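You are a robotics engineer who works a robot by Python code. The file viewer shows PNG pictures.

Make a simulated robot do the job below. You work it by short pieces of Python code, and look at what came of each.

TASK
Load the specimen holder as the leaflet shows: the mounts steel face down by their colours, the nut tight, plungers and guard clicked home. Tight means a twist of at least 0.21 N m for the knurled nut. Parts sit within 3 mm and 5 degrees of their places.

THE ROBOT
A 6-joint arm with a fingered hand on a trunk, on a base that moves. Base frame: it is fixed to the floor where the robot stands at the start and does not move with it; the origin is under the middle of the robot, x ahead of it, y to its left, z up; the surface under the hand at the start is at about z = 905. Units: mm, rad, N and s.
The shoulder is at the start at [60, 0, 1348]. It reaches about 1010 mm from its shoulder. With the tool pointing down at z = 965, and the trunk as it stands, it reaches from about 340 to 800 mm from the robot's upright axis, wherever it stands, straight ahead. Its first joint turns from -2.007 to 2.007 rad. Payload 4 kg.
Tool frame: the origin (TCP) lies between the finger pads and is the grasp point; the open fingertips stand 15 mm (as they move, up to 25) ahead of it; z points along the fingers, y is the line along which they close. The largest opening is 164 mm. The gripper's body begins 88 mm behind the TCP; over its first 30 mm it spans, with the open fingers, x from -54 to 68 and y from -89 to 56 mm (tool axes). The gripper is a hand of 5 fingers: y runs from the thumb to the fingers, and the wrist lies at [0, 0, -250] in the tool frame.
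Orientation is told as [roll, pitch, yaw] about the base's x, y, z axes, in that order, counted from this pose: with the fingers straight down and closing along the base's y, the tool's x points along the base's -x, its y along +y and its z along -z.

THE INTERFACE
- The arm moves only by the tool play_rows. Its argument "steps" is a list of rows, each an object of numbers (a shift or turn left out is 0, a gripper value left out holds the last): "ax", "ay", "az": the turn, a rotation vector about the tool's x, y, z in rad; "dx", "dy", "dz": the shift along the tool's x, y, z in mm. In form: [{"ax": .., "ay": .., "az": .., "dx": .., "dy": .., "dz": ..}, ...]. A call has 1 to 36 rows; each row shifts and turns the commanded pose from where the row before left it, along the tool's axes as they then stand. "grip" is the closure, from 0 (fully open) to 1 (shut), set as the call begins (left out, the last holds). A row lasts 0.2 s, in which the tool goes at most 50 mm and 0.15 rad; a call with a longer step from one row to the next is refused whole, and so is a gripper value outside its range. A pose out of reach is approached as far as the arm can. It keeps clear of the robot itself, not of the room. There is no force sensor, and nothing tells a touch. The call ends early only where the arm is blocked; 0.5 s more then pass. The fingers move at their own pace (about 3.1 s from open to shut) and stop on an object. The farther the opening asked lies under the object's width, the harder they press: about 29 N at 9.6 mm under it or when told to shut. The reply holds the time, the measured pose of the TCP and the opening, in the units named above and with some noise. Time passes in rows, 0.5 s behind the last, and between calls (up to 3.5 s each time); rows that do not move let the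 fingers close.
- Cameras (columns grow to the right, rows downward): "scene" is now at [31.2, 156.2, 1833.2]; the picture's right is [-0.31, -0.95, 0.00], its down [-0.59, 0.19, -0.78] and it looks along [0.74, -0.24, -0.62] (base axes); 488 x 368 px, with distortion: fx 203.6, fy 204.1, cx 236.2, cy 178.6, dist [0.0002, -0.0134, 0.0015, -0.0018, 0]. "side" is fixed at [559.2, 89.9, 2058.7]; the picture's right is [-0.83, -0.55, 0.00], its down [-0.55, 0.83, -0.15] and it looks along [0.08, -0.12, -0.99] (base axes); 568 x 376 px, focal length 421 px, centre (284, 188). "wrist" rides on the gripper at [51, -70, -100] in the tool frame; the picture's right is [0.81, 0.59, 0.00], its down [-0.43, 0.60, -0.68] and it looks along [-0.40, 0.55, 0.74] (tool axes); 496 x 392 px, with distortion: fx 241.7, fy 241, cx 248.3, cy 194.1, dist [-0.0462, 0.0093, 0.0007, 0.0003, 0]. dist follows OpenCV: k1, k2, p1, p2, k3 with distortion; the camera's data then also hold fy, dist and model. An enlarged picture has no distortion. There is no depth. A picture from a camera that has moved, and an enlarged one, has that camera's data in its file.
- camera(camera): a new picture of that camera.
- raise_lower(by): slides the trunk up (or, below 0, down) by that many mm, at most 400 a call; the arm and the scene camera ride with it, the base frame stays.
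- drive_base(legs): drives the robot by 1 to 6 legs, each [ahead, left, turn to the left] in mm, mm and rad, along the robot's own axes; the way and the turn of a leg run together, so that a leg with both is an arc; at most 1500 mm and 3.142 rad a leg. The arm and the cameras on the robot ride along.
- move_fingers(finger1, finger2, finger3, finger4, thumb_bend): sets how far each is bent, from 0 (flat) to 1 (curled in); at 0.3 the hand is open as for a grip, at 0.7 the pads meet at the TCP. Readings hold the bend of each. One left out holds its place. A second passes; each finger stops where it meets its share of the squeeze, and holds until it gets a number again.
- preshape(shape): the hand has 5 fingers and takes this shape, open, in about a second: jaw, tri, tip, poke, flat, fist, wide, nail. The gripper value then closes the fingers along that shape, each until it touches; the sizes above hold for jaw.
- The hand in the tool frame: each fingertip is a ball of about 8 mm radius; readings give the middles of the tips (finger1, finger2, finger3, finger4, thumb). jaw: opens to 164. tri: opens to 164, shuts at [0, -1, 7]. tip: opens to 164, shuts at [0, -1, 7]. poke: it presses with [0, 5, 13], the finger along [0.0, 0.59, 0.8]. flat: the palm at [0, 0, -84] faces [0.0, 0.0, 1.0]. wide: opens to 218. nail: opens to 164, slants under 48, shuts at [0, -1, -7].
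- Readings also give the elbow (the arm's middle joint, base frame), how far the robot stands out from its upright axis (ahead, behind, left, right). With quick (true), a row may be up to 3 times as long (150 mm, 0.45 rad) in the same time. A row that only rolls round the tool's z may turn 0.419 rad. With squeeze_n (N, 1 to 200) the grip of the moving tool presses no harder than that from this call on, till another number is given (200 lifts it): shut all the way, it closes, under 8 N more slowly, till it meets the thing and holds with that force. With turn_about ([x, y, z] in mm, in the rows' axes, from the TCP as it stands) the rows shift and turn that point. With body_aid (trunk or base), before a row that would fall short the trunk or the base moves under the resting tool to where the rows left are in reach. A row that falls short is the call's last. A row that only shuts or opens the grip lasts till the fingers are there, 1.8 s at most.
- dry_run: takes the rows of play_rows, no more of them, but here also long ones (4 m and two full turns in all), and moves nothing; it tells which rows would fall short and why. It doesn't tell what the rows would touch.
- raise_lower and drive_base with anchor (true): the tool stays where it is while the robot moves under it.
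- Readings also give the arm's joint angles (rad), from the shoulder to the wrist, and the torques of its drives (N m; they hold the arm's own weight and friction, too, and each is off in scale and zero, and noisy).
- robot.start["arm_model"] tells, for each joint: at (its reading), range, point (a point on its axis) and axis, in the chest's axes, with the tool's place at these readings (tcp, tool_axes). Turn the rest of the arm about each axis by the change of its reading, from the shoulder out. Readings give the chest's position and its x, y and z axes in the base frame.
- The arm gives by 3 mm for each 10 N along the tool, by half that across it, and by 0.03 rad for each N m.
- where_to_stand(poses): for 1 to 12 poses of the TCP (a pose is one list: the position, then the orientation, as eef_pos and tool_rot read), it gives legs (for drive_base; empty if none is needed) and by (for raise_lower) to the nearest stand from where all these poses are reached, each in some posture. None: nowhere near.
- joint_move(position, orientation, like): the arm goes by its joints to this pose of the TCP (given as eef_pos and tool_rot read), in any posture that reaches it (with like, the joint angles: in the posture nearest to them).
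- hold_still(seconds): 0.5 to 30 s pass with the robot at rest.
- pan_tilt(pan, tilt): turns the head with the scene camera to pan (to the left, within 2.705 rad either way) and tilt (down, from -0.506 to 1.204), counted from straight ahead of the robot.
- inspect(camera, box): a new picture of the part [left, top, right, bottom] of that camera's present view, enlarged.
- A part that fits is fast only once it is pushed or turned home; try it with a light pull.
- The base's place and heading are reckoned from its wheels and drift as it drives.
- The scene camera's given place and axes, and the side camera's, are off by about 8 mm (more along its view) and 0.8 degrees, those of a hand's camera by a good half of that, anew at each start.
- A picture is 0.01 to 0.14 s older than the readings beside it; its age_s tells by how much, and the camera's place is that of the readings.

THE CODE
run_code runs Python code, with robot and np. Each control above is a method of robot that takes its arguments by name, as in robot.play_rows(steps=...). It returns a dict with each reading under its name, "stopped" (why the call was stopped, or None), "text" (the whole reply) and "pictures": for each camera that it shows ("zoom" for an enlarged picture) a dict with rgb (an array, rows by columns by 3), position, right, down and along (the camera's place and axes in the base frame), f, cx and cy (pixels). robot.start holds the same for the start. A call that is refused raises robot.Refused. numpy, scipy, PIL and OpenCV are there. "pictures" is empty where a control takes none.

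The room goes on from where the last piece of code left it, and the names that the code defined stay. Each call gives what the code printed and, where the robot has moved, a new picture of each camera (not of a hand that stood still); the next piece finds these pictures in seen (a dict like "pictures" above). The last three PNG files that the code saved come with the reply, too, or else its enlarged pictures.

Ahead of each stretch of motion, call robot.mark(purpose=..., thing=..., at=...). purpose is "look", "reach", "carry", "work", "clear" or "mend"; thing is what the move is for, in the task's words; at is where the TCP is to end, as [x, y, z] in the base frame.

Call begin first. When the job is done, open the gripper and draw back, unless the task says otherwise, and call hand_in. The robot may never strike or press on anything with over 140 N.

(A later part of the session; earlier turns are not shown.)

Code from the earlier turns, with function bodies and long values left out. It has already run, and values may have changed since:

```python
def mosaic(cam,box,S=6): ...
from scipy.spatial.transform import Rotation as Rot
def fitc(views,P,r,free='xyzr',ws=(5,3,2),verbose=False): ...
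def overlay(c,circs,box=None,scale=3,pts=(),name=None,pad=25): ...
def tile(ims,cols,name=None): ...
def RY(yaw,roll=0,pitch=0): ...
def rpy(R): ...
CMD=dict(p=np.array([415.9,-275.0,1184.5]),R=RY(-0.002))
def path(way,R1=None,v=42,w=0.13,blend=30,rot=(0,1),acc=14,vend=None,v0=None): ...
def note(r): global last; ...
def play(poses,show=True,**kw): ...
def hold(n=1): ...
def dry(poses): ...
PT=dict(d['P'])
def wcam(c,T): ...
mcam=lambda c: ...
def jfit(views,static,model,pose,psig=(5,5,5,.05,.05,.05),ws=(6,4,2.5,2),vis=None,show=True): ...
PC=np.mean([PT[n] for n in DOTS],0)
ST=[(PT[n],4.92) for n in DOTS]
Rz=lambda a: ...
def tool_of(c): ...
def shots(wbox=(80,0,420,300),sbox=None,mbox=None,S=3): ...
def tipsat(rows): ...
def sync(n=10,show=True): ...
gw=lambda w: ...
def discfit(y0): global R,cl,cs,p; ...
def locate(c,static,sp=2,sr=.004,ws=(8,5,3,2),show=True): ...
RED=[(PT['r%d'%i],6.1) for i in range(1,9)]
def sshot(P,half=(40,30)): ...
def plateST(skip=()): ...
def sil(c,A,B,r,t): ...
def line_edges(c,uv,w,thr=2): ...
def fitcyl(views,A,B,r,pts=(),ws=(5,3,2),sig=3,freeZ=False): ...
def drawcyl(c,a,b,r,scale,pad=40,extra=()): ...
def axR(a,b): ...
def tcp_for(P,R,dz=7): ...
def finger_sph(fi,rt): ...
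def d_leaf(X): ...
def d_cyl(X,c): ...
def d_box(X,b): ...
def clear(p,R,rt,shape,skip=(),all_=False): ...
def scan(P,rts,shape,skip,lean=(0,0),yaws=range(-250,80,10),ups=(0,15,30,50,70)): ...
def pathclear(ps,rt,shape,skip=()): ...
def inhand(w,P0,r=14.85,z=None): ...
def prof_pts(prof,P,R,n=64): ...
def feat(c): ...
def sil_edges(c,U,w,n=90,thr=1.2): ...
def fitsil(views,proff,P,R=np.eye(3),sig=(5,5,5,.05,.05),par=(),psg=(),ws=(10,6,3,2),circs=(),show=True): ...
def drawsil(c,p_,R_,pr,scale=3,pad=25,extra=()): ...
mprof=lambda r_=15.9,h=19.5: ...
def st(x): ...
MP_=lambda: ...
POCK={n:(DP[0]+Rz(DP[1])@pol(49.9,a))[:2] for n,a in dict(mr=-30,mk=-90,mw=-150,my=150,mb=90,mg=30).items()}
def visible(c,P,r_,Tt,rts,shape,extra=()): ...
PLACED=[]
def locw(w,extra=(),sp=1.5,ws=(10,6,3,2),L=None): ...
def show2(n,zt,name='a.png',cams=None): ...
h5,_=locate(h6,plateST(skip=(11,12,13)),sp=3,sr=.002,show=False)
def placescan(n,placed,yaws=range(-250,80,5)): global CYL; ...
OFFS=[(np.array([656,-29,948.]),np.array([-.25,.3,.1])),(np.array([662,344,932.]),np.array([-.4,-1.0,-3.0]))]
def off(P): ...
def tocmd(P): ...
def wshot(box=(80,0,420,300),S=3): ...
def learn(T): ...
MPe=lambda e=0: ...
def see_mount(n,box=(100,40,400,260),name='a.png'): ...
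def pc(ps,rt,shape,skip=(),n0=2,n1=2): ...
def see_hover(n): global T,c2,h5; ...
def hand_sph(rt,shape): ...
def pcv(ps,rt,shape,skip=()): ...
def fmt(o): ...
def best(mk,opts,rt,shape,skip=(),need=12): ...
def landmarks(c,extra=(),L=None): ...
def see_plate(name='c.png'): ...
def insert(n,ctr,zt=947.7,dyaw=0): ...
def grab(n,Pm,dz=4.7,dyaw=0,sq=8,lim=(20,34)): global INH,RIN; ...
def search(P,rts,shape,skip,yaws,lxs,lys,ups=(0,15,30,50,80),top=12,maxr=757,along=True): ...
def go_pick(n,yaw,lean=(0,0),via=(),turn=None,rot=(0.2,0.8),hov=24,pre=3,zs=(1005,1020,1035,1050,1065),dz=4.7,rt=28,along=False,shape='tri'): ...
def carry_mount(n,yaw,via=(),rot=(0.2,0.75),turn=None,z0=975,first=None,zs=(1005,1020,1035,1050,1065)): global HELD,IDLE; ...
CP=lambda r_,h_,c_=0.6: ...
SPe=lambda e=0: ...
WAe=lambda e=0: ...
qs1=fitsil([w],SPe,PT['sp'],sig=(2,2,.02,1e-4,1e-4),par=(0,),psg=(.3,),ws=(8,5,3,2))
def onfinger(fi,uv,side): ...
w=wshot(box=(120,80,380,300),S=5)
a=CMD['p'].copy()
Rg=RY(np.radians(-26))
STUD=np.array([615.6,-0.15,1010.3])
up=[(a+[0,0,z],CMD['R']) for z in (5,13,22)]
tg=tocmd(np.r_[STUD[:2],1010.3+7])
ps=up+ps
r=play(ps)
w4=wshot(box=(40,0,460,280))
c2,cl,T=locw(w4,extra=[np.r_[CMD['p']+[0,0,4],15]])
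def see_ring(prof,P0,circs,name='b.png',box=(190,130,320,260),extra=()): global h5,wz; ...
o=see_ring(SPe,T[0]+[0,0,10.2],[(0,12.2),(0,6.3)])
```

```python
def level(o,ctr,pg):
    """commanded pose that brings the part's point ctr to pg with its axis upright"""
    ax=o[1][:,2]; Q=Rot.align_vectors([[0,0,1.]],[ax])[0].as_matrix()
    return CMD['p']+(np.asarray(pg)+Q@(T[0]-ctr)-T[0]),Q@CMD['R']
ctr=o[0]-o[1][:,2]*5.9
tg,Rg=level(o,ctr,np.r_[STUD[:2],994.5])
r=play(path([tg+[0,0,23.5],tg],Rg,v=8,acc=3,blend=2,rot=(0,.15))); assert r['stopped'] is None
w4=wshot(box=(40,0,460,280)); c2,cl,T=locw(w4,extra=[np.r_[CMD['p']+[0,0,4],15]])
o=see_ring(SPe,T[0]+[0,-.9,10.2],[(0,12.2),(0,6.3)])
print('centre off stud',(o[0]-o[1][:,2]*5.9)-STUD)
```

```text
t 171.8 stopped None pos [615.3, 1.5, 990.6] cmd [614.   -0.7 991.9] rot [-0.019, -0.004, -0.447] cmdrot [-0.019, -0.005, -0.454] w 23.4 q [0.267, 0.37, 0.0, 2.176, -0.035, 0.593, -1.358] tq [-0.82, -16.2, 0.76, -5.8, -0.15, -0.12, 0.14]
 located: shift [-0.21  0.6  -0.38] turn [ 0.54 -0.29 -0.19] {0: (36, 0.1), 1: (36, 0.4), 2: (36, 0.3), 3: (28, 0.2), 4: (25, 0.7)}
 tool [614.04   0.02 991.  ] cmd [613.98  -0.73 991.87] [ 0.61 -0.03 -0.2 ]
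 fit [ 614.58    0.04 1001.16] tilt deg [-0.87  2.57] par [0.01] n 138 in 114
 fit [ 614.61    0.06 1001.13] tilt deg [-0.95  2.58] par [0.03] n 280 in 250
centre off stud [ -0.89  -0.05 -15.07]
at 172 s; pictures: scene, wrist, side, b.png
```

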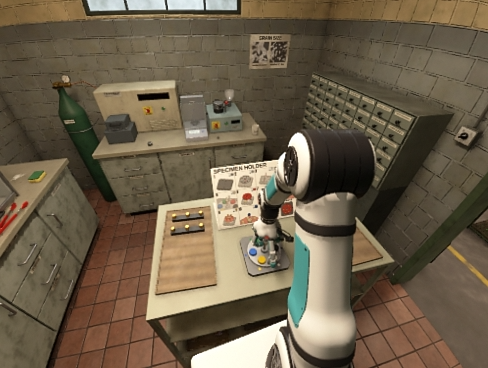

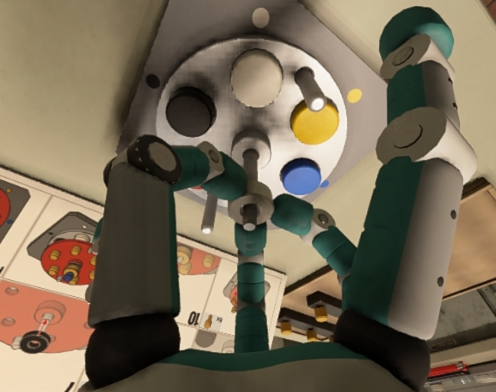

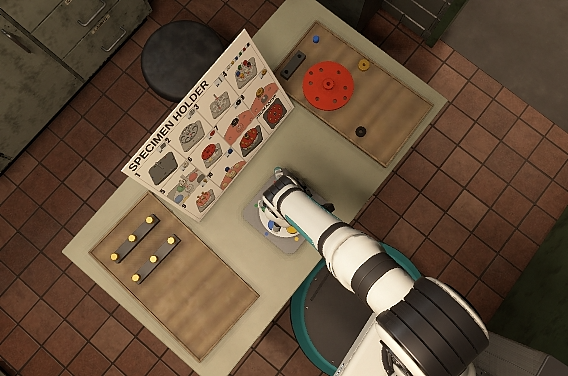

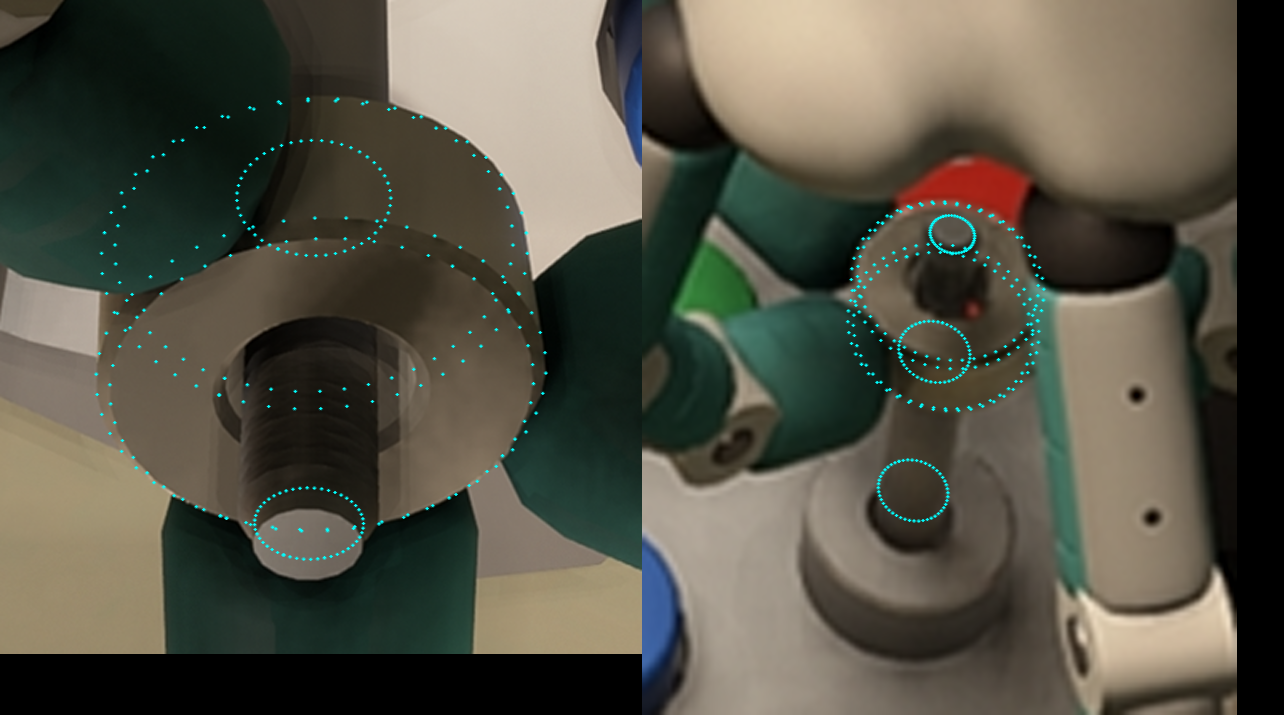

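```python
tg=CMD['p']+np.array([0.9,0.15,945.7-T[0][2]])
r=play(path([CMD['p']+[0.9,0.15,-3],tg],v=9,acc=2.5,blend=1.5)); assert r['stopped'] is None
w4=wshot(box=(40,0,460,280)); c2,cl,T=locw(w4,extra=[np.r_[CMD['p']+[0,0,4],15]]); learn(T)
o=see_ring(SPe,T[0]+[0,-.7,10.2],[(0,12.2)],extra=[np.r_[STUD[:2],943.8,14.7]])
print('top centre',o[0], last['fingertips'])
```

```text
t 173.4 stopped None pos [614.5, 1.6, 946.3] cmd [614.9  -0.6 946.6] rot [-0.019, -0.004, -0.447] cmdrot [-0.019, -0.005, -0.454] w 24.0 q [0.267, 0.482, 0.0, 2.166, -0.04, 0.492, -1.351] tq [-0.3, -17.74, 0.85, -4.42, -0.18, 0.06, 0.04]
 located: shift [0.32 0.47 0.29] turn [ 0.76 -0.67 -0.41] {0: (36, 0.1), 1: (36, 0.4), 2: (28, 0.5), 3: (19, 0.2), 4: (27, 1.0)}
 tool [615.51   0.03 946.42] cmd [614.88  -0.58 946.57] [ 0.98 -0.27 -0.41]
 fit [615.59  -0.31 957.2 ] tilt deg [-0.29  0.78] par [0.01] n 85 in 72
 fit [615.69  -0.25 957.07] tilt deg [-0.36  0.83] par [0.02] n 179 in 152
top centre [615.69  -0.25 957.07] [[93.1, -29.6, 2.2], [10.9, 14.2, -8.0], [-11.6, 15.7, -7.1], [-92.2, -29.6, 2.6], [-0.2, -19.6, -9.9]]
at 173 s; pictures: scene, wrist, side, b.png
```

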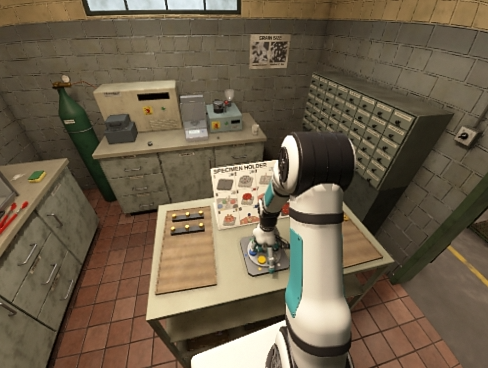

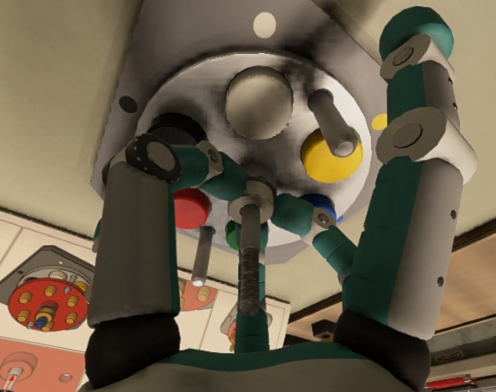

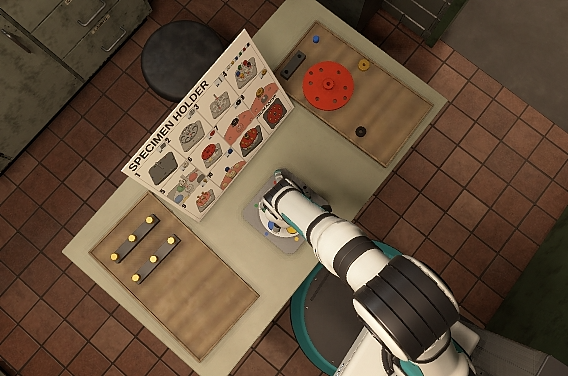

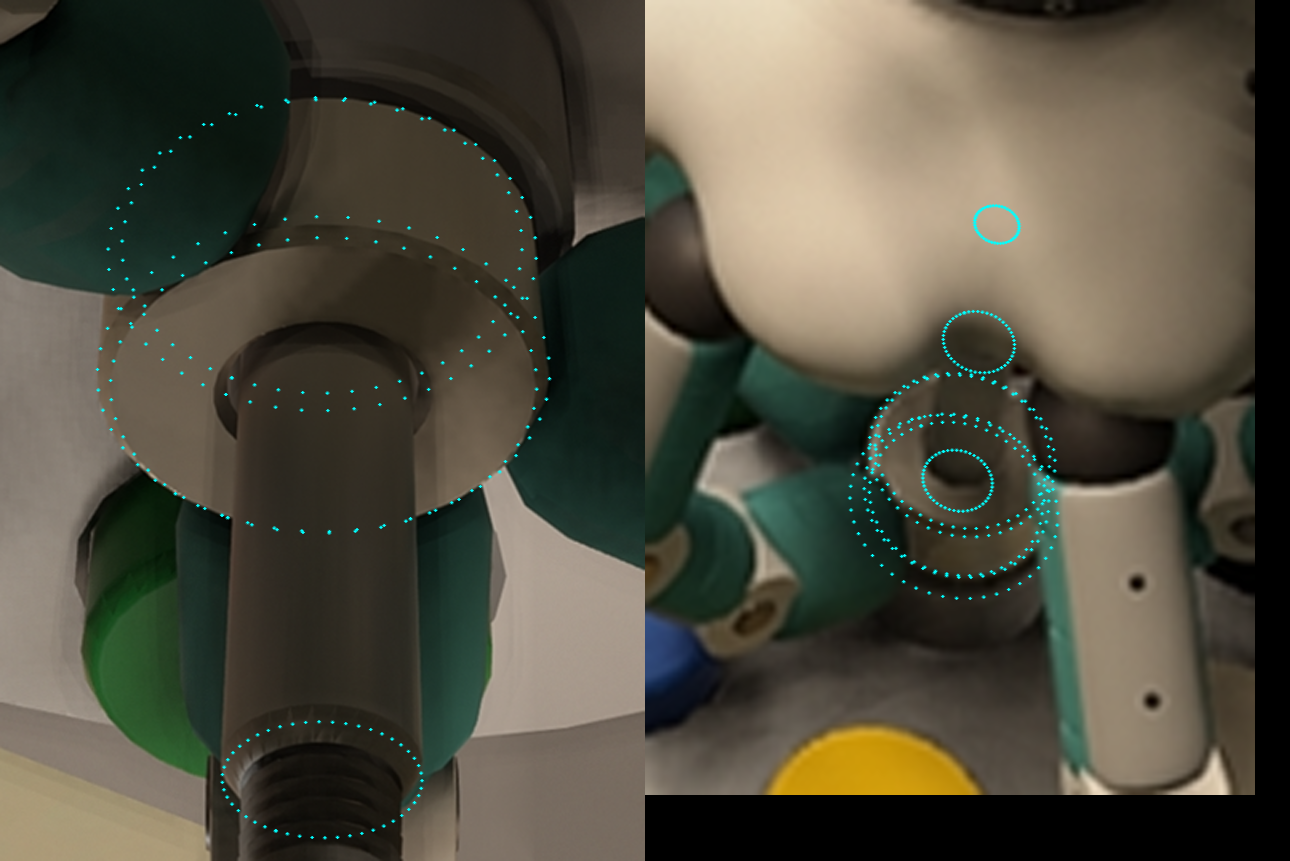

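```python
h=mcam(mosaic('side',[270,25,385,125]))
RC=np.array([715.0,-363.4])
overlay(h,[np.r_[RC,920.7,72.7],np.r_[RC,932.7,14.7],np.r_[RC,922,118],np.r_[RC,922,94],np.r_[663.1,-470.8,926.3,16],np.r_[820.4,-461.9,927.4,8.5]]+[np.r_[q[0],q[1]] for q in RED],box=[0,0,2000,2000],scale=1.8,name='a.png',pts=[np.r_[RC+118*np.array([np.cos(a_),np.sin(a_)]),922] for a_ in np.radians([-44,-28,-14,0,15])])
```

```text
at 173 s; pictures: a.png
```

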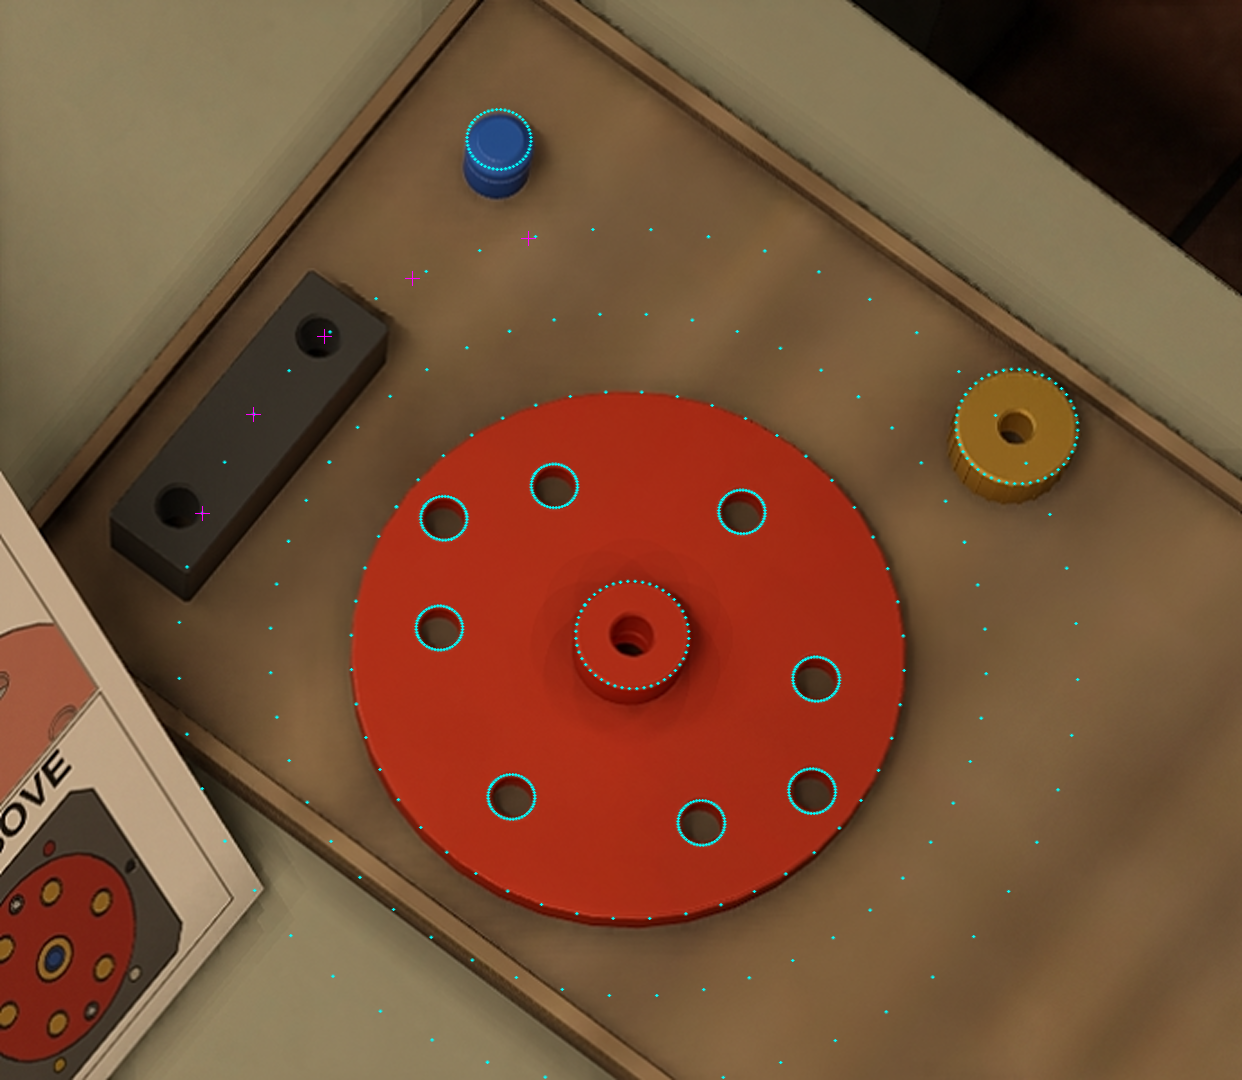

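```python
a=CMD['p'].copy(); Rg=RY(np.radians(-14)); tg=tocmd(np.r_[RC,946])
ps=hold(3)+path([a+[0,0,100],np.r_[tg[:2]+[-12,45],1020],np.r_[tg[:2],985],tg],Rg,v=46,acc=12,blend=22,rot=(0.25,0.8),w=0.145)
print(len(ps),dry(ps)[:30]); print([tuple(p_.round(0)) for p_,_ in ps[3:10]])
robot.mark(purpose='reach',thing='red plate',at=[715.,-363.4,921.5])
r=play(ps,grip=gw(40)); print(r['fingertips'])
h7=mcam(mosaic('side',[240,178,334,240])); overlay(h7,[np.r_[POCK[n],940.2,14.6] for n in PLACED]+[np.r_[STUD[:2],955.6,13],np.r_[STUD,3]],box=[60,0,500,372],scale=2.5,name='c.png')
w=wshot(box=(40,20,460,300),S=3)
overlay(w,[np.r_[RC,920.7,72.7],np.r_[RC,932.7,14.7]]+[np.r_[q[0],q[1]] for q in RED],box=[0,0,2000,2000],scale=1,name='a.png')
```

```text
18 every row is in reach
fingerti
[(np.float64(615.0), np.float64(-1.0), np.float64(955.0)), (np.float64(615.0), np.float64(-1.0), np.float64(975.0)), (np.float64(615.0), np.float64(-1.0), np.float64(1007.0)), (np.float64(618.0), np.float64(-12.0), np.float64(1044.0)), (np.float64(630.0), np.float64(-54.0), np.float64(1042.0)), (np.float64(642.0), np.float64(-97.0), np.float64(1038.0)), (np.float64(653.0), np.float64(-140.0), np.float64(1035.0))]
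t 179.2 stopped None pos [718.9, -359.5, 946.5] cmd [ 714.7 -363.7  946.5] rot [-0.006, 0.0, -0.243] cmdrot [0.0, 0.0, -0.244] w 39.8 q [0.75, 1.077, 0.0, 1.033, -0.005, 1.028, -2.073] tq [-0.67, -28.28, 0.79, -7.74, -0.15, 0.01, 0.07]
[[110.8, -36.3, -9.5], [15.8, 23.4, -7.7], [-16.1, 23.2, -7.8], [-108.8, -36.1, -9.0], [0.7, -27.9, -7.2]]
at 179 s; pictures: scene, wrist, side, c.png, a.png
```

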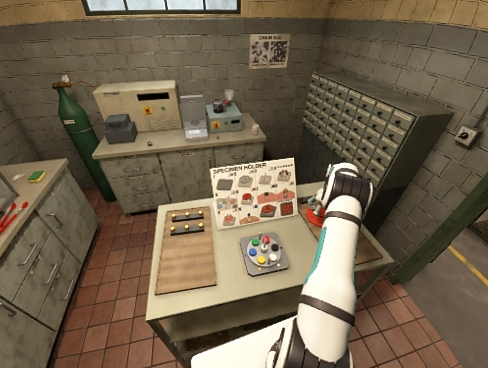

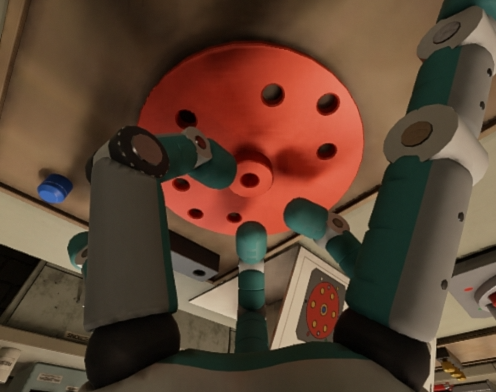

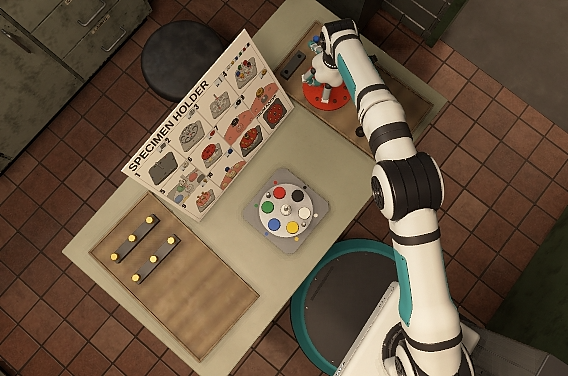

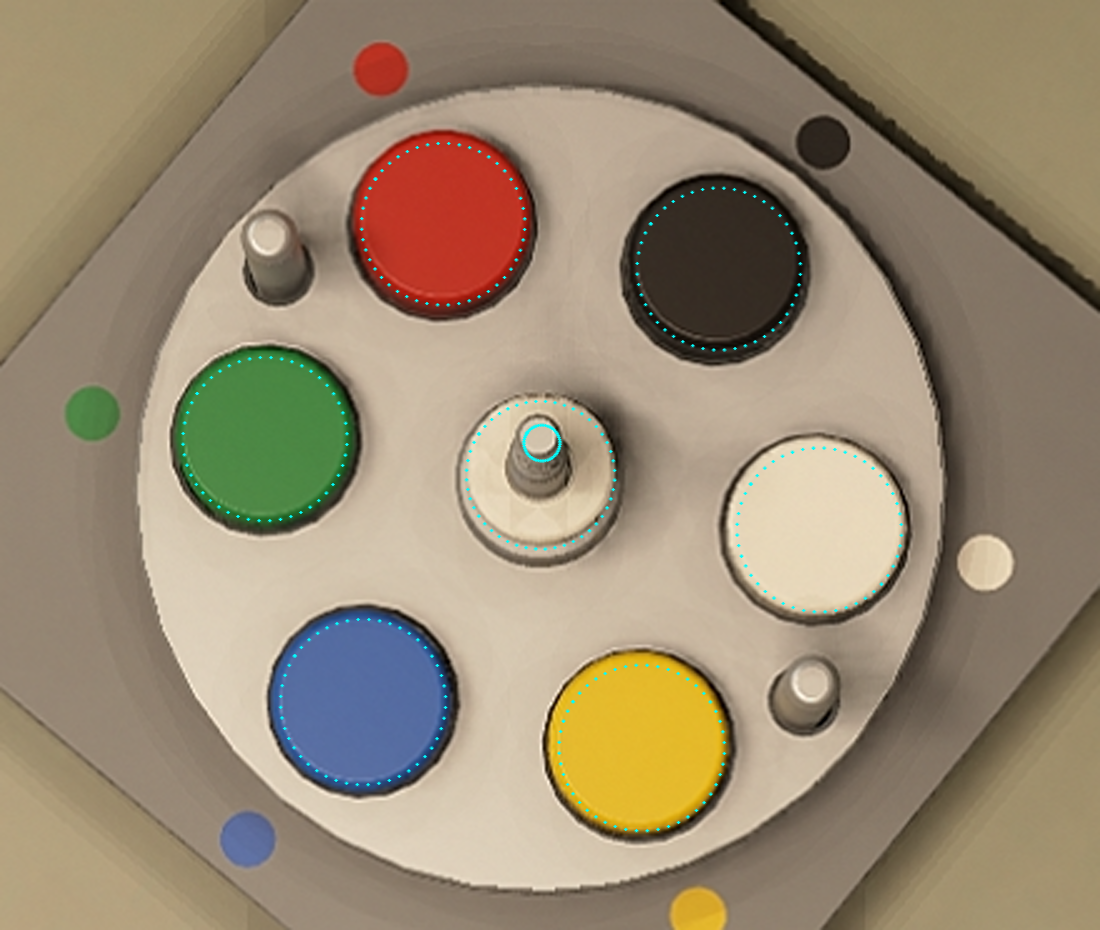

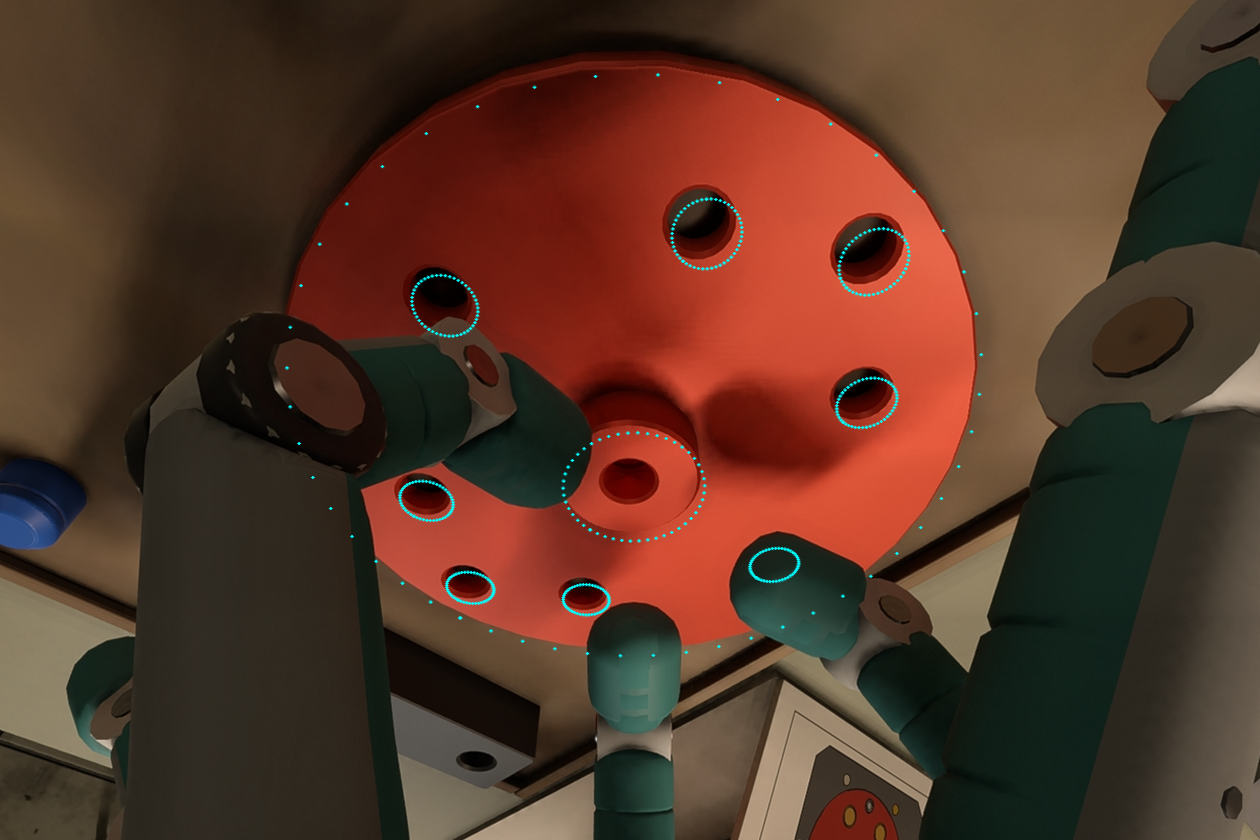

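```python
HOL=[np.array([49.98*np.cos(a_),49.98*np.sin(a_),0]) for a_ in np.radians(np.arange(30,360,60))]
DH=[np.array([60.76,0,0]),np.array([-60.76,0,0])]
REDM=[(q,6.3) for q in HOL+DH]+[(np.array([0,0,11.76]),6.1),(np.array([0,0,11.76]),14.2)]
cs,pr_,Rr,cl=jfit([(w,1e-3,1e-5)],[],[q for i,q in enumerate(REDM) if i!=1],(np.r_[RC+[-0.6,-2],920.7],Rz(np.radians(-4.4))),psig=(4,4,2,.004,.004,.03),ws=(10,6,4,2.5,2))
for j in (3,2,7): print(fitc([w],cl[j-1][:3],6.3,free='xyr').round(2),cl[j-1][:3])
overlay(w,cl+[np.r_[pr_,72.0],np.r_[pr_-[0,0,7.84],72.5]],box=[250,20,1000,680],scale=1.7,name='a.png')
```

```text
view 0 adj [ 0. -0.  0. -0. -0. -0.] {0: (35, 0.2), 1: (42, 0.4), 2: (50, 0.5), 3: (36, 1.0), 4: (37, 0.5), 5: (35, 0.2), 6: (47, 0.4), 7: (44, 0.5), 8: (78, 0.2)}
 pose [ 714.32 -365.28  920.18] rpy deg [ 0.07  0.15 -3.93]
[ 669.44 -387.25  920.26    6.39] [ 669.43 -387.24  920.26]
[ 672.96 -337.49  920.33    6.37] [ 672.86 -337.38  920.33]
[ 653.62 -361.2   920.34    6.39] [ 653.71 -361.11  920.34]
at 179 s; pictures: a.png
```

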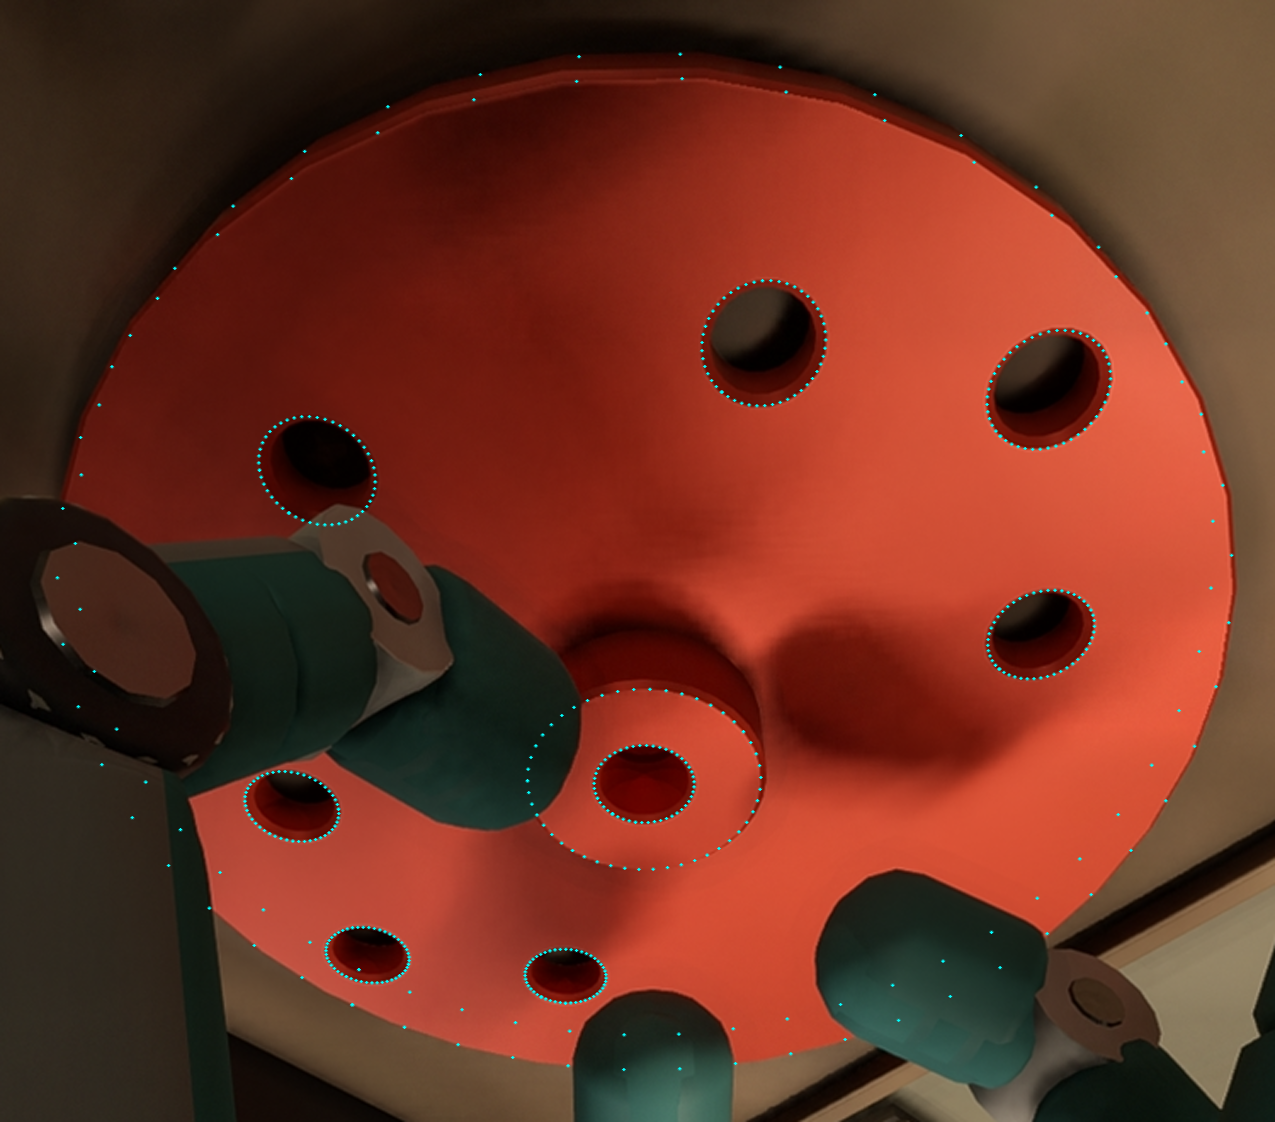

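```python
o_=off(CMD['p']); OFFS.append((np.r_[RC,946],o_.copy()))
tg=np.r_[pr_[:2],pr_[2]+0.4]-o_
r=play(path([tg+[0,0,14],tg],v=9,acc=3,blend=3,vend=1)); print(r['fingertips']); assert r['stopped'] is None
r=play(hold(2),grip=1.0,squeeze_n=14); print(r['fingertips']); assert r['stopped'] is None and 22<r['grip_width']<32
robot.mark(purpose='carry',thing='red plate',at=[615.6,-0.2,964.])
a=CMD['p'].copy(); r=play([(a+[0,0,z],CMD['R']) for z in (3,9,17)]); print(r['fingertips'])
w=wshot(box=(40,20,460,300),S=3)
cs,pr2,Rr2,cl=jfit([(w,1e-3,1e-5)],[],[q for i,q in enumerate(REDM) if i!=1],(pr_+[0,0,16],Rr),psig=(3,3,4,.03,.03,.03),ws=(12,8,4,2.5,2))
overlay(w,cl+[np.r_[pr2,72.0,Rr2[:,2]]],box=[0,0,2000,2000],scale=1,name='a.png')
```

```text
t 180.5 stopped None pos [717.0, -362.6, 921.0] cmd [ 714.  -365.5  921.1] rot [-0.006, 0.0, -0.243] cmdrot [0.0, 0.0, -0.244] w 40.3 q [0.754, 1.127, 0.0, 1.005, -0.003, 1.005, -2.077] tq [-1.17, -27.23, 0.83, -7.22, -0.1, -0.11, 0.15]
[[110.8, -36.3, -9.5], [15.8, 23.4, -7.7], [-16.1, 23.2, -7.8], [-108.8, -36.1, -9.0], [-0.5, -28.3, -8.3]]
t 181.4 stopped None pos [718.2, -362.1, 921.6] cmd [ 714.  -365.5  921.1] rot [-0.004, -0.002, -0.243] cmdrot [0.0, 0.0, -0.244] w 25.4 q [0.754, 1.127, 0.0, 1.004, -0.003, 1.007, -2.077] tq [-0.41, -26.02, 0.77, -6.38, -0.15, 0.02, 0.04]
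[[110.8, -36.3, -9.5], [14.6, 19.6, -7.2], [-12.2, 17.1, -7.2], [-111.0, -35.9, -9.3], [0.1, -20.1, -7.5]]
t 182.5 stopped None pos [717.1, -363.8, 937.2] cmd [ 714.  -365.5  938.1] rot [-0.006, 0.0, -0.243] cmdrot [0.0, 0.0, -0.244] w 25.5 q [0.756, 1.096, 0.0, 1.019, -0.003, 1.023, -2.079] tq [-0.6, -31.1, 0.77, -8.77, -0.1, 0.0, 0.05]
[[94.8, -31.1, 2.6], [13.2, 16.7, -8.0], [-12.0, 17.1, -7.8], [-96.1, -31.6, 2.1], [-0.5, -18.8, -7.7]]
 view 0 adj [ 0. -0. -0. -0.  0. -0.] {0: (23, 0.2), 1: (48, 0.3), 2: (50, 0.5), 3: (28, 0.7), 4: (25, 1.5), 5: (38, 0.2), 6: (54, 0.5), 7: (49, 0.6), 8: (96, 0.2)}
 pose [ 713.6  -364.74  936.3 ] rpy deg [ 0.18 -0.66 -4.07]
at 182 s; pictures: scene, wrist, side, a.png
```

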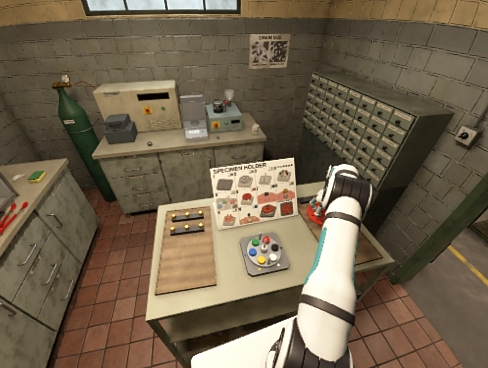

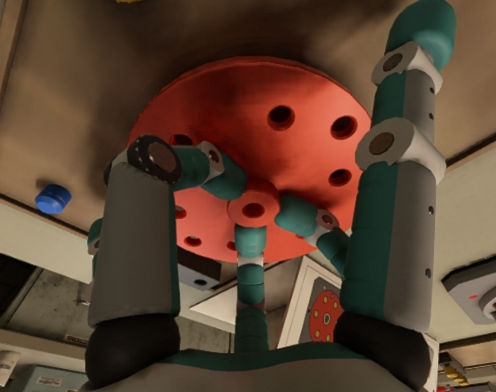

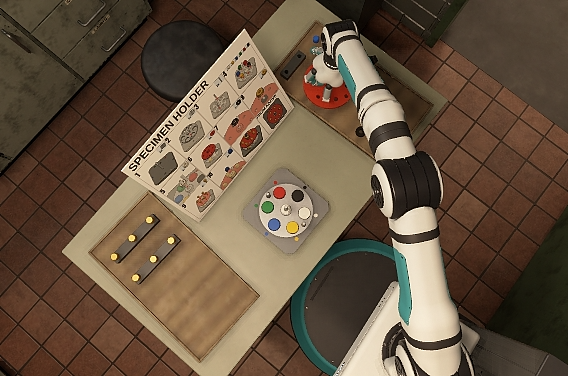

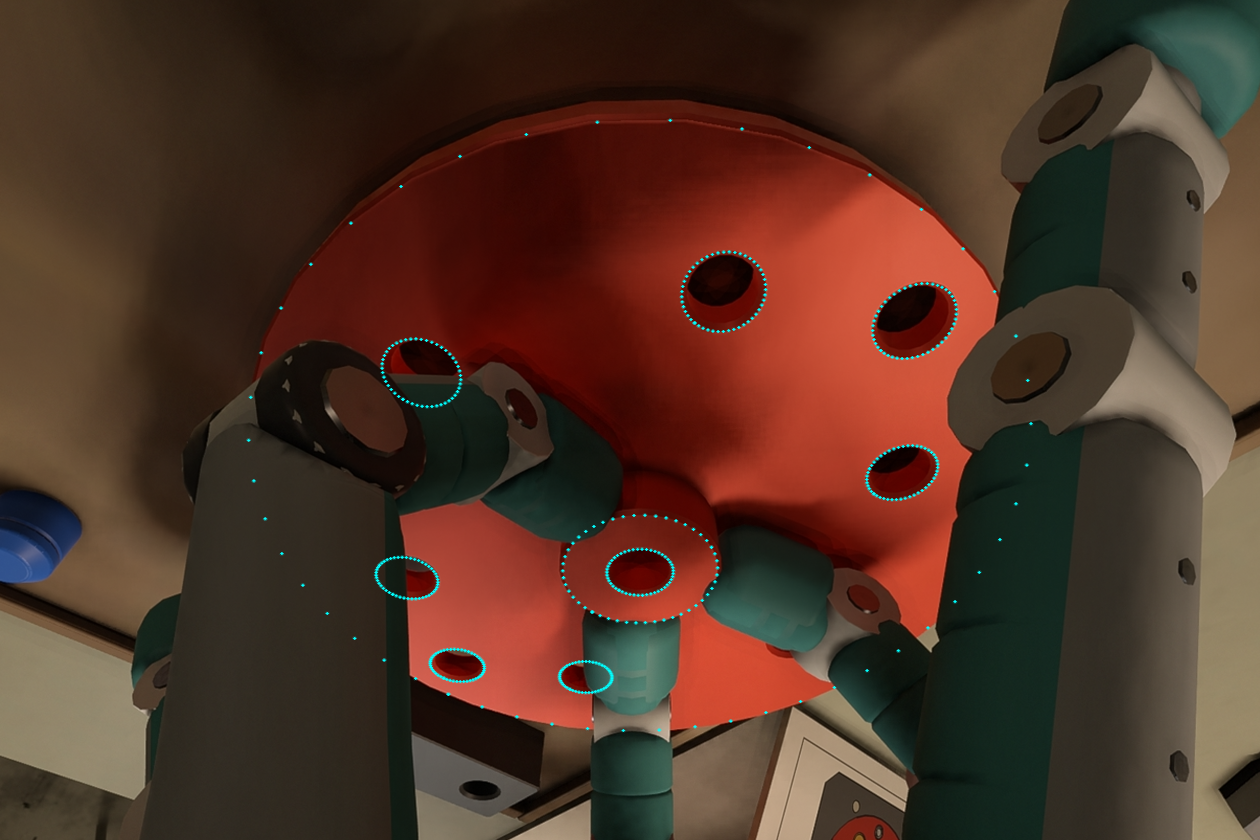

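```python
Tn=(CMD['p']+off(CMD['p']),CMD['R'].copy())
PIN=(Tn[1].T@(pr2-Tn[0]),Tn[1].T@Rr2); print(PIN[0])
Rg=Rz(np.radians(-5.64))@PIN[1].T
tg=tocmd(np.r_[STUD[:2],1011+6+7.84+1]-Rg@PIN[0]); a=CMD['p'].copy()
ps=path([a+[-8,0,75],np.r_[tg[:2]+[10,-120],1043],np.r_[tg[:2],1043],tg],Rg,v=36,acc=7,blend=45,rot=(0.2,0.8)); print(len(ps),tg,dry(ps)[:25])
r=play(ps); print(r['fingertips']); assert r['stopped'] is None
w4=wshot(box=(20,0,480,280))
h6=sshot(PC+[0,0,60],half=(44,40))
tile([overlay(w4,[np.r_[q[0],q[1]] for q in ST],box=[0,0,2000,2000],scale=1),overlay(h6,[np.r_[q[0],q[1]] for q in ST],box=[0,0,2000,2000],scale=2)],1,'a.png')
```

```text
[0.83 0.35 1.29]
17 [ 615.7    -1.3  1027.28] every row is in reach
fin
t 187.1 stopped None pos [617.7, 0.3, 1025.2] cmd [ 615.7   -1.3 1027.3] rot [-0.007, 0.01, -0.261] cmdrot [-0.005, 0.011, -0.272] w 25.1 q [0.276, 0.298, 0.0, 2.157, -0.01, 0.695, -1.574] tq [-0.5, -17.55, 0.76, -6.54, -0.1, 0.02, 0.04]
[[90.6, -29.1, 5.7], [13.2, 16.7, -8.0], [-12.0, 17.1, -7.8], [-88.8, -28.4, 5.5], [-0.5, -18.8, -7.7]]
at 187 s; pictures: scene, wrist, side, a.png
```

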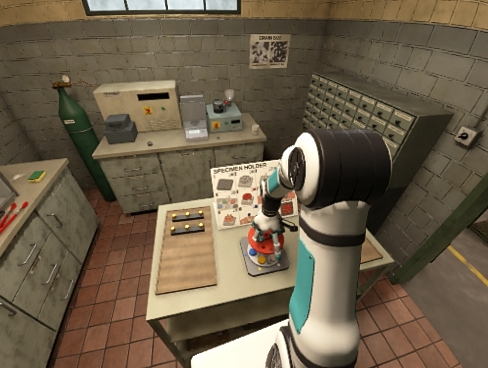

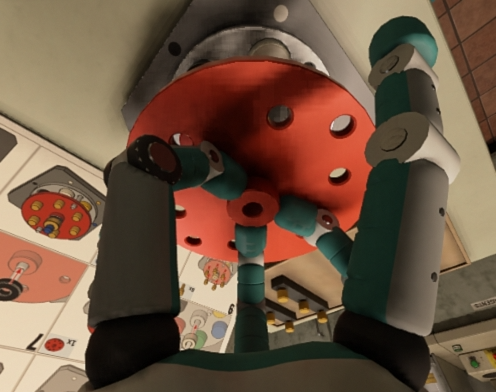

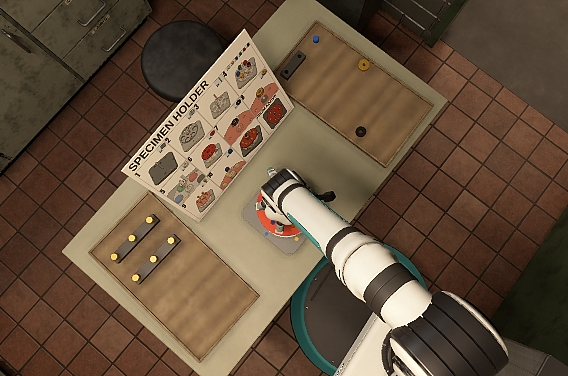

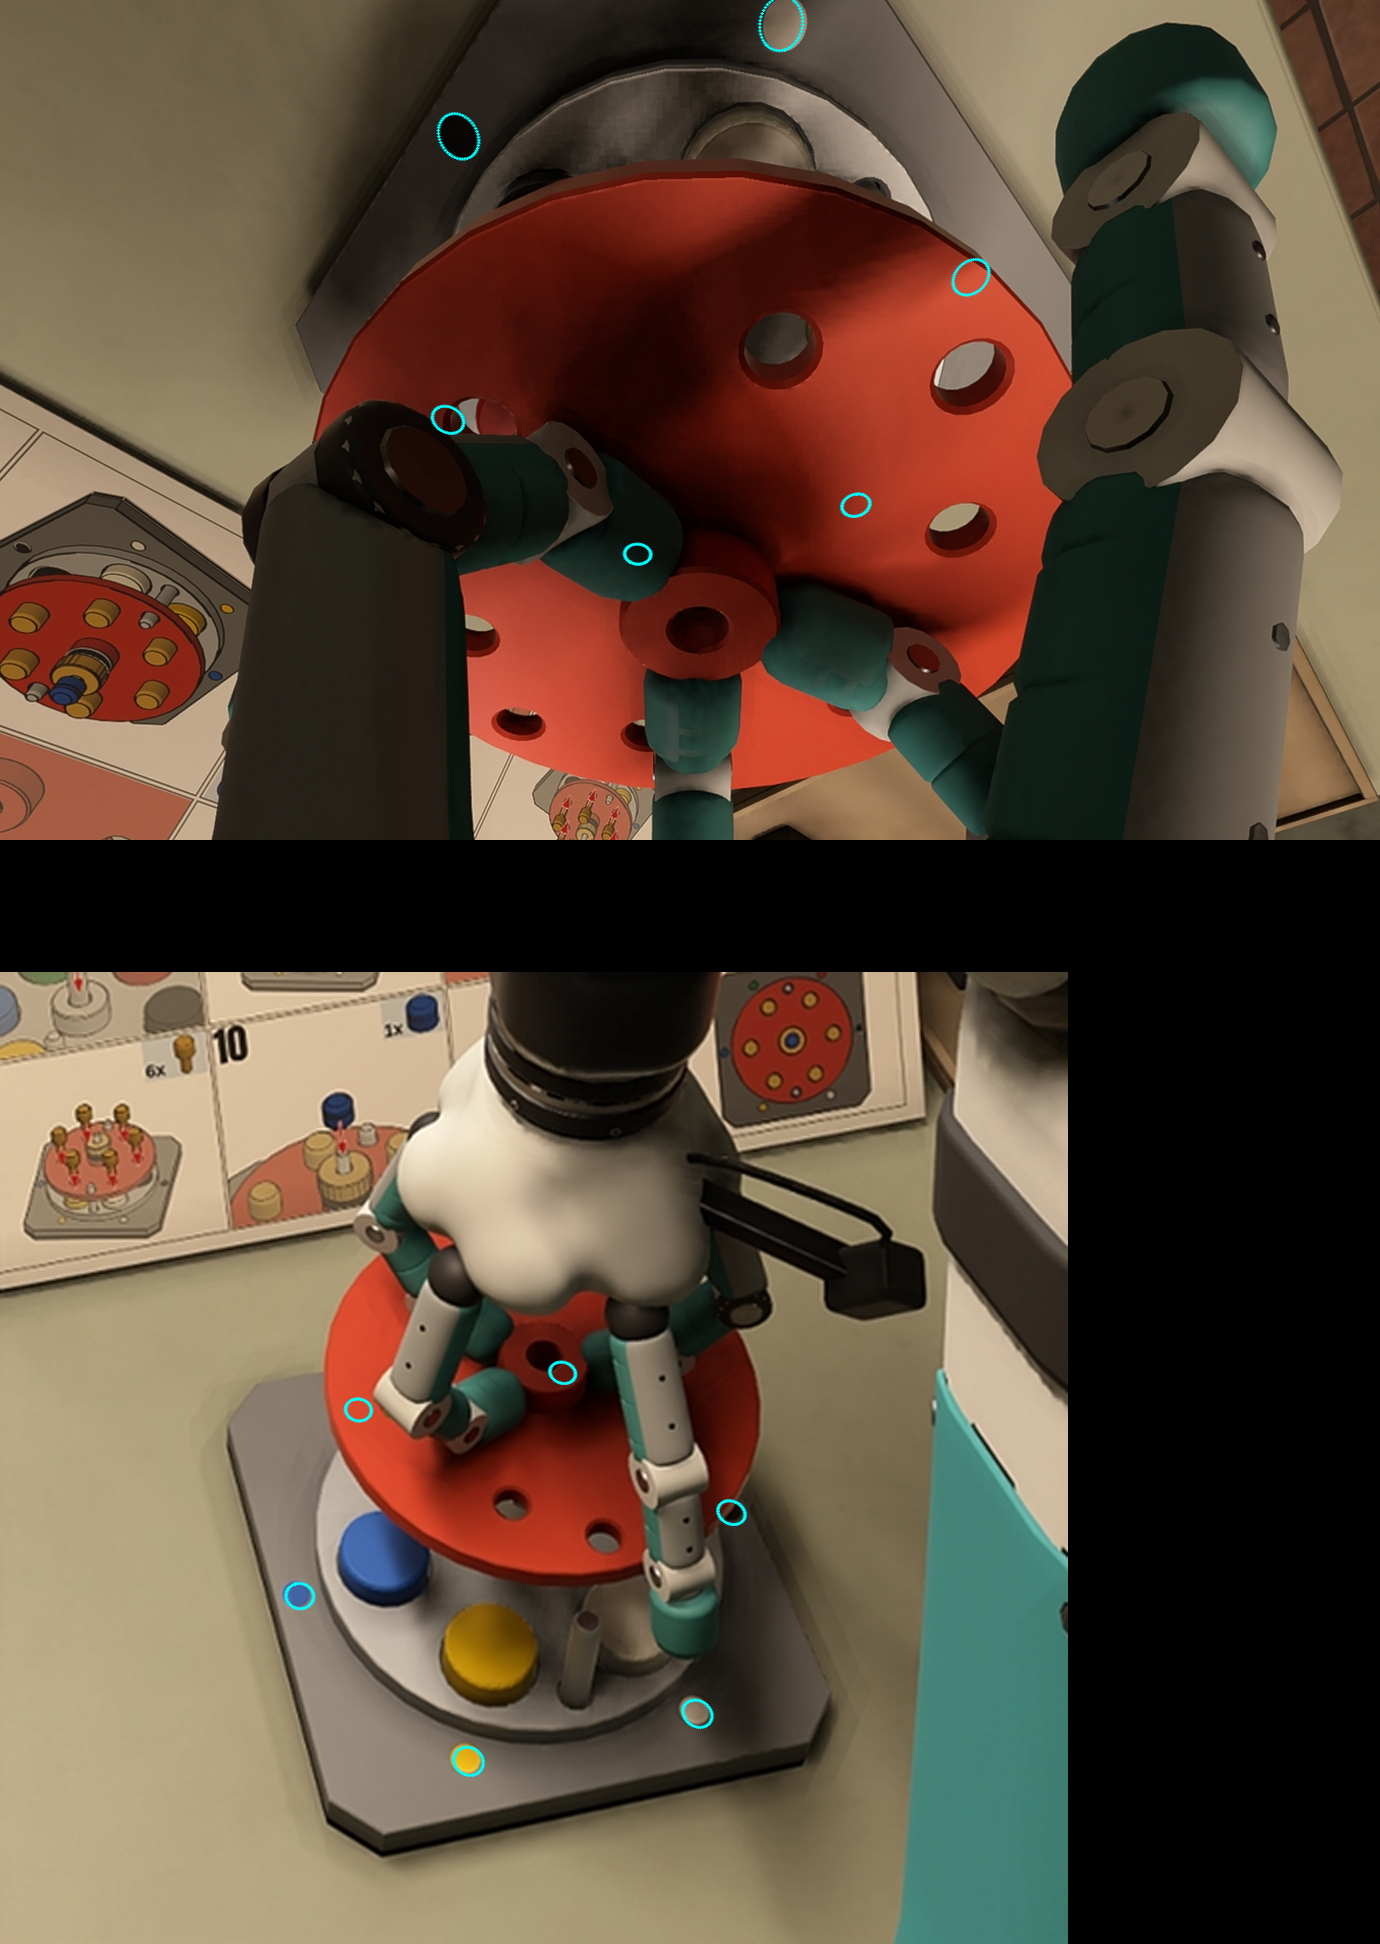

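```python
print([(np.round(q[0],1),q[1]) for q in plateST()][::1])
h8=mcam(mosaic('side',[240,170,334,250]))
RIM=plateST()[14]
def see_red(guess,wv=(3,4),sv_=(1,2,3),show=True):
    global c2,T,h5
    c2,cl=locate(w4,[ST[i] for i in wv]+[(RIM[0],RIM[1],175,270)],sp=1.5,sr=.001,ws=(10,6,3,2)); T=tool_of(c2); print(' tool',T[0],'cmd',CMD['p'],(rpy(T[1])-rpy(CMD['R']))*1000)
    h5,_=locate(h6,[ST[i] for i in sv_]+[(RIM[0],RIM[1],90,200)],sp=3,sr=.002,ws=(5,3,2))
    g=(T[0]+T[1]@PIN[0],T[1]@PIN[1])
    M=REDM+[(np.zeros(3),72.0)]
    cs,p1,R1,cl=jfit([(c2,1e-3,1e-5)],[],M,g,psig=(2,2,2,.02,.02,.02),ws=(8,4,2.5,2),vis=[[0,2,3,5,6,7,8,9]])
    cs,p2,R2,cl2=jfit([(h5,1e-3,1e-5)],[],M,(p1,R1),psig=(2,2,.5,.003,.003,.02),ws=(4,2.5,2),vis=[[2,7,8,9,10]])
    cs,p3,R3,cl3=jfit([(h8,1e-3,1e-5)],[],M,(p1,R1),psig=(2,2,.5,.003,.003,.002),ws=(4,2.5,2),vis=[[2,10]])
    tile([overlay(c2,cl,box=[250,0,1150,840],scale=.9),overlay(h5,cl,box=[90,100,430,450],scale=2.2),overlay(h8,cl,box=[30,60,480,420],scale=2)],2,'a.png')
    return p1,R1
pr3,Rr3=see_red(None)
```

```text
[(array([682.1, -48. , 920.6]), 4.92), (array([607.4, -81.6, 920.6]), 4.92), (array([541.1, -33.8, 920.6]), 4.92), (array([549.1,  47.6, 920.6]), 4.92), (array([623.7,  81.2, 920.6]), 4.92), (array([690.1,  33.5, 920.6]), 4.92), (array([660.8,  20.5, 930.3]), 17.1), (array([620.1,  49.6, 930.3]), 17.1), (array([574.6,  28.8, 930.3]), 17.1), (array([569.8, -20.9, 930.3]), 17.1), (array([610.5, -50. , 930.3]), 17.1), (array([656. , -29.2, 930.3]), 17.1), (array([675.8,  -6. , 930.3]), 6.3), (array([554.8,   5.6, 930.3]), 6.3), (array([615.3,  -0.2, 930.3]), 72.2)]
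 located: shift [ 0.41 -0.25 -2.78] turn [ 0.06  0.04 -0.04] {0: (14, 1.2), 1: (0, None), 2: (34, 0.5)}
 tool [ 616.73   -0.95 1024.34] cmd [ 615.7    -1.3  1027.28] [ 0.05  0.05 -0.04]
 located: shift [ 1.26 -1.89 -2.  ] turn [ 1.59  0.1  -2.94] {0: (29, 0.7), 1: (36, 0.7), 2: (36, 0.7), 3: (36, 0.2)}
 view 0 adj [ 0.  0.  0. -0. -0. -0.] {0: (21, 0.1), 2: (48, 0.4), 3: (49, 0.4), 5: (25, 1.4), 6: (37, 0.3), 7: (53, 0.5), 8: (42, 0.5), 9: (91, 0.2)}
 pose [ 616.     -0.49 1022.67] rpy deg [ 0.29  0.   -5.31]
 view 0 adj [ 0. -0. -0.  0.  0. -0.] {2: (22, 1.0), 7: (20, 0.4), 8: (24, 0.6), 9: (25, 0.4), 10: (85, 0.5)}
 pose [ 615.98   -0.08 1023.41] rpy deg [ 0.15 -0.12 -4.59]
 view 0 adj [-0. -0. -0.  0.  0. -0.] {2: (11, 1.1), 10: (68, 0.4)}
 pose [ 616.76    0.24 1023.05] rpy deg [ 0.27 -0.03 -5.29]
at 187 s; pictures: a.png
```

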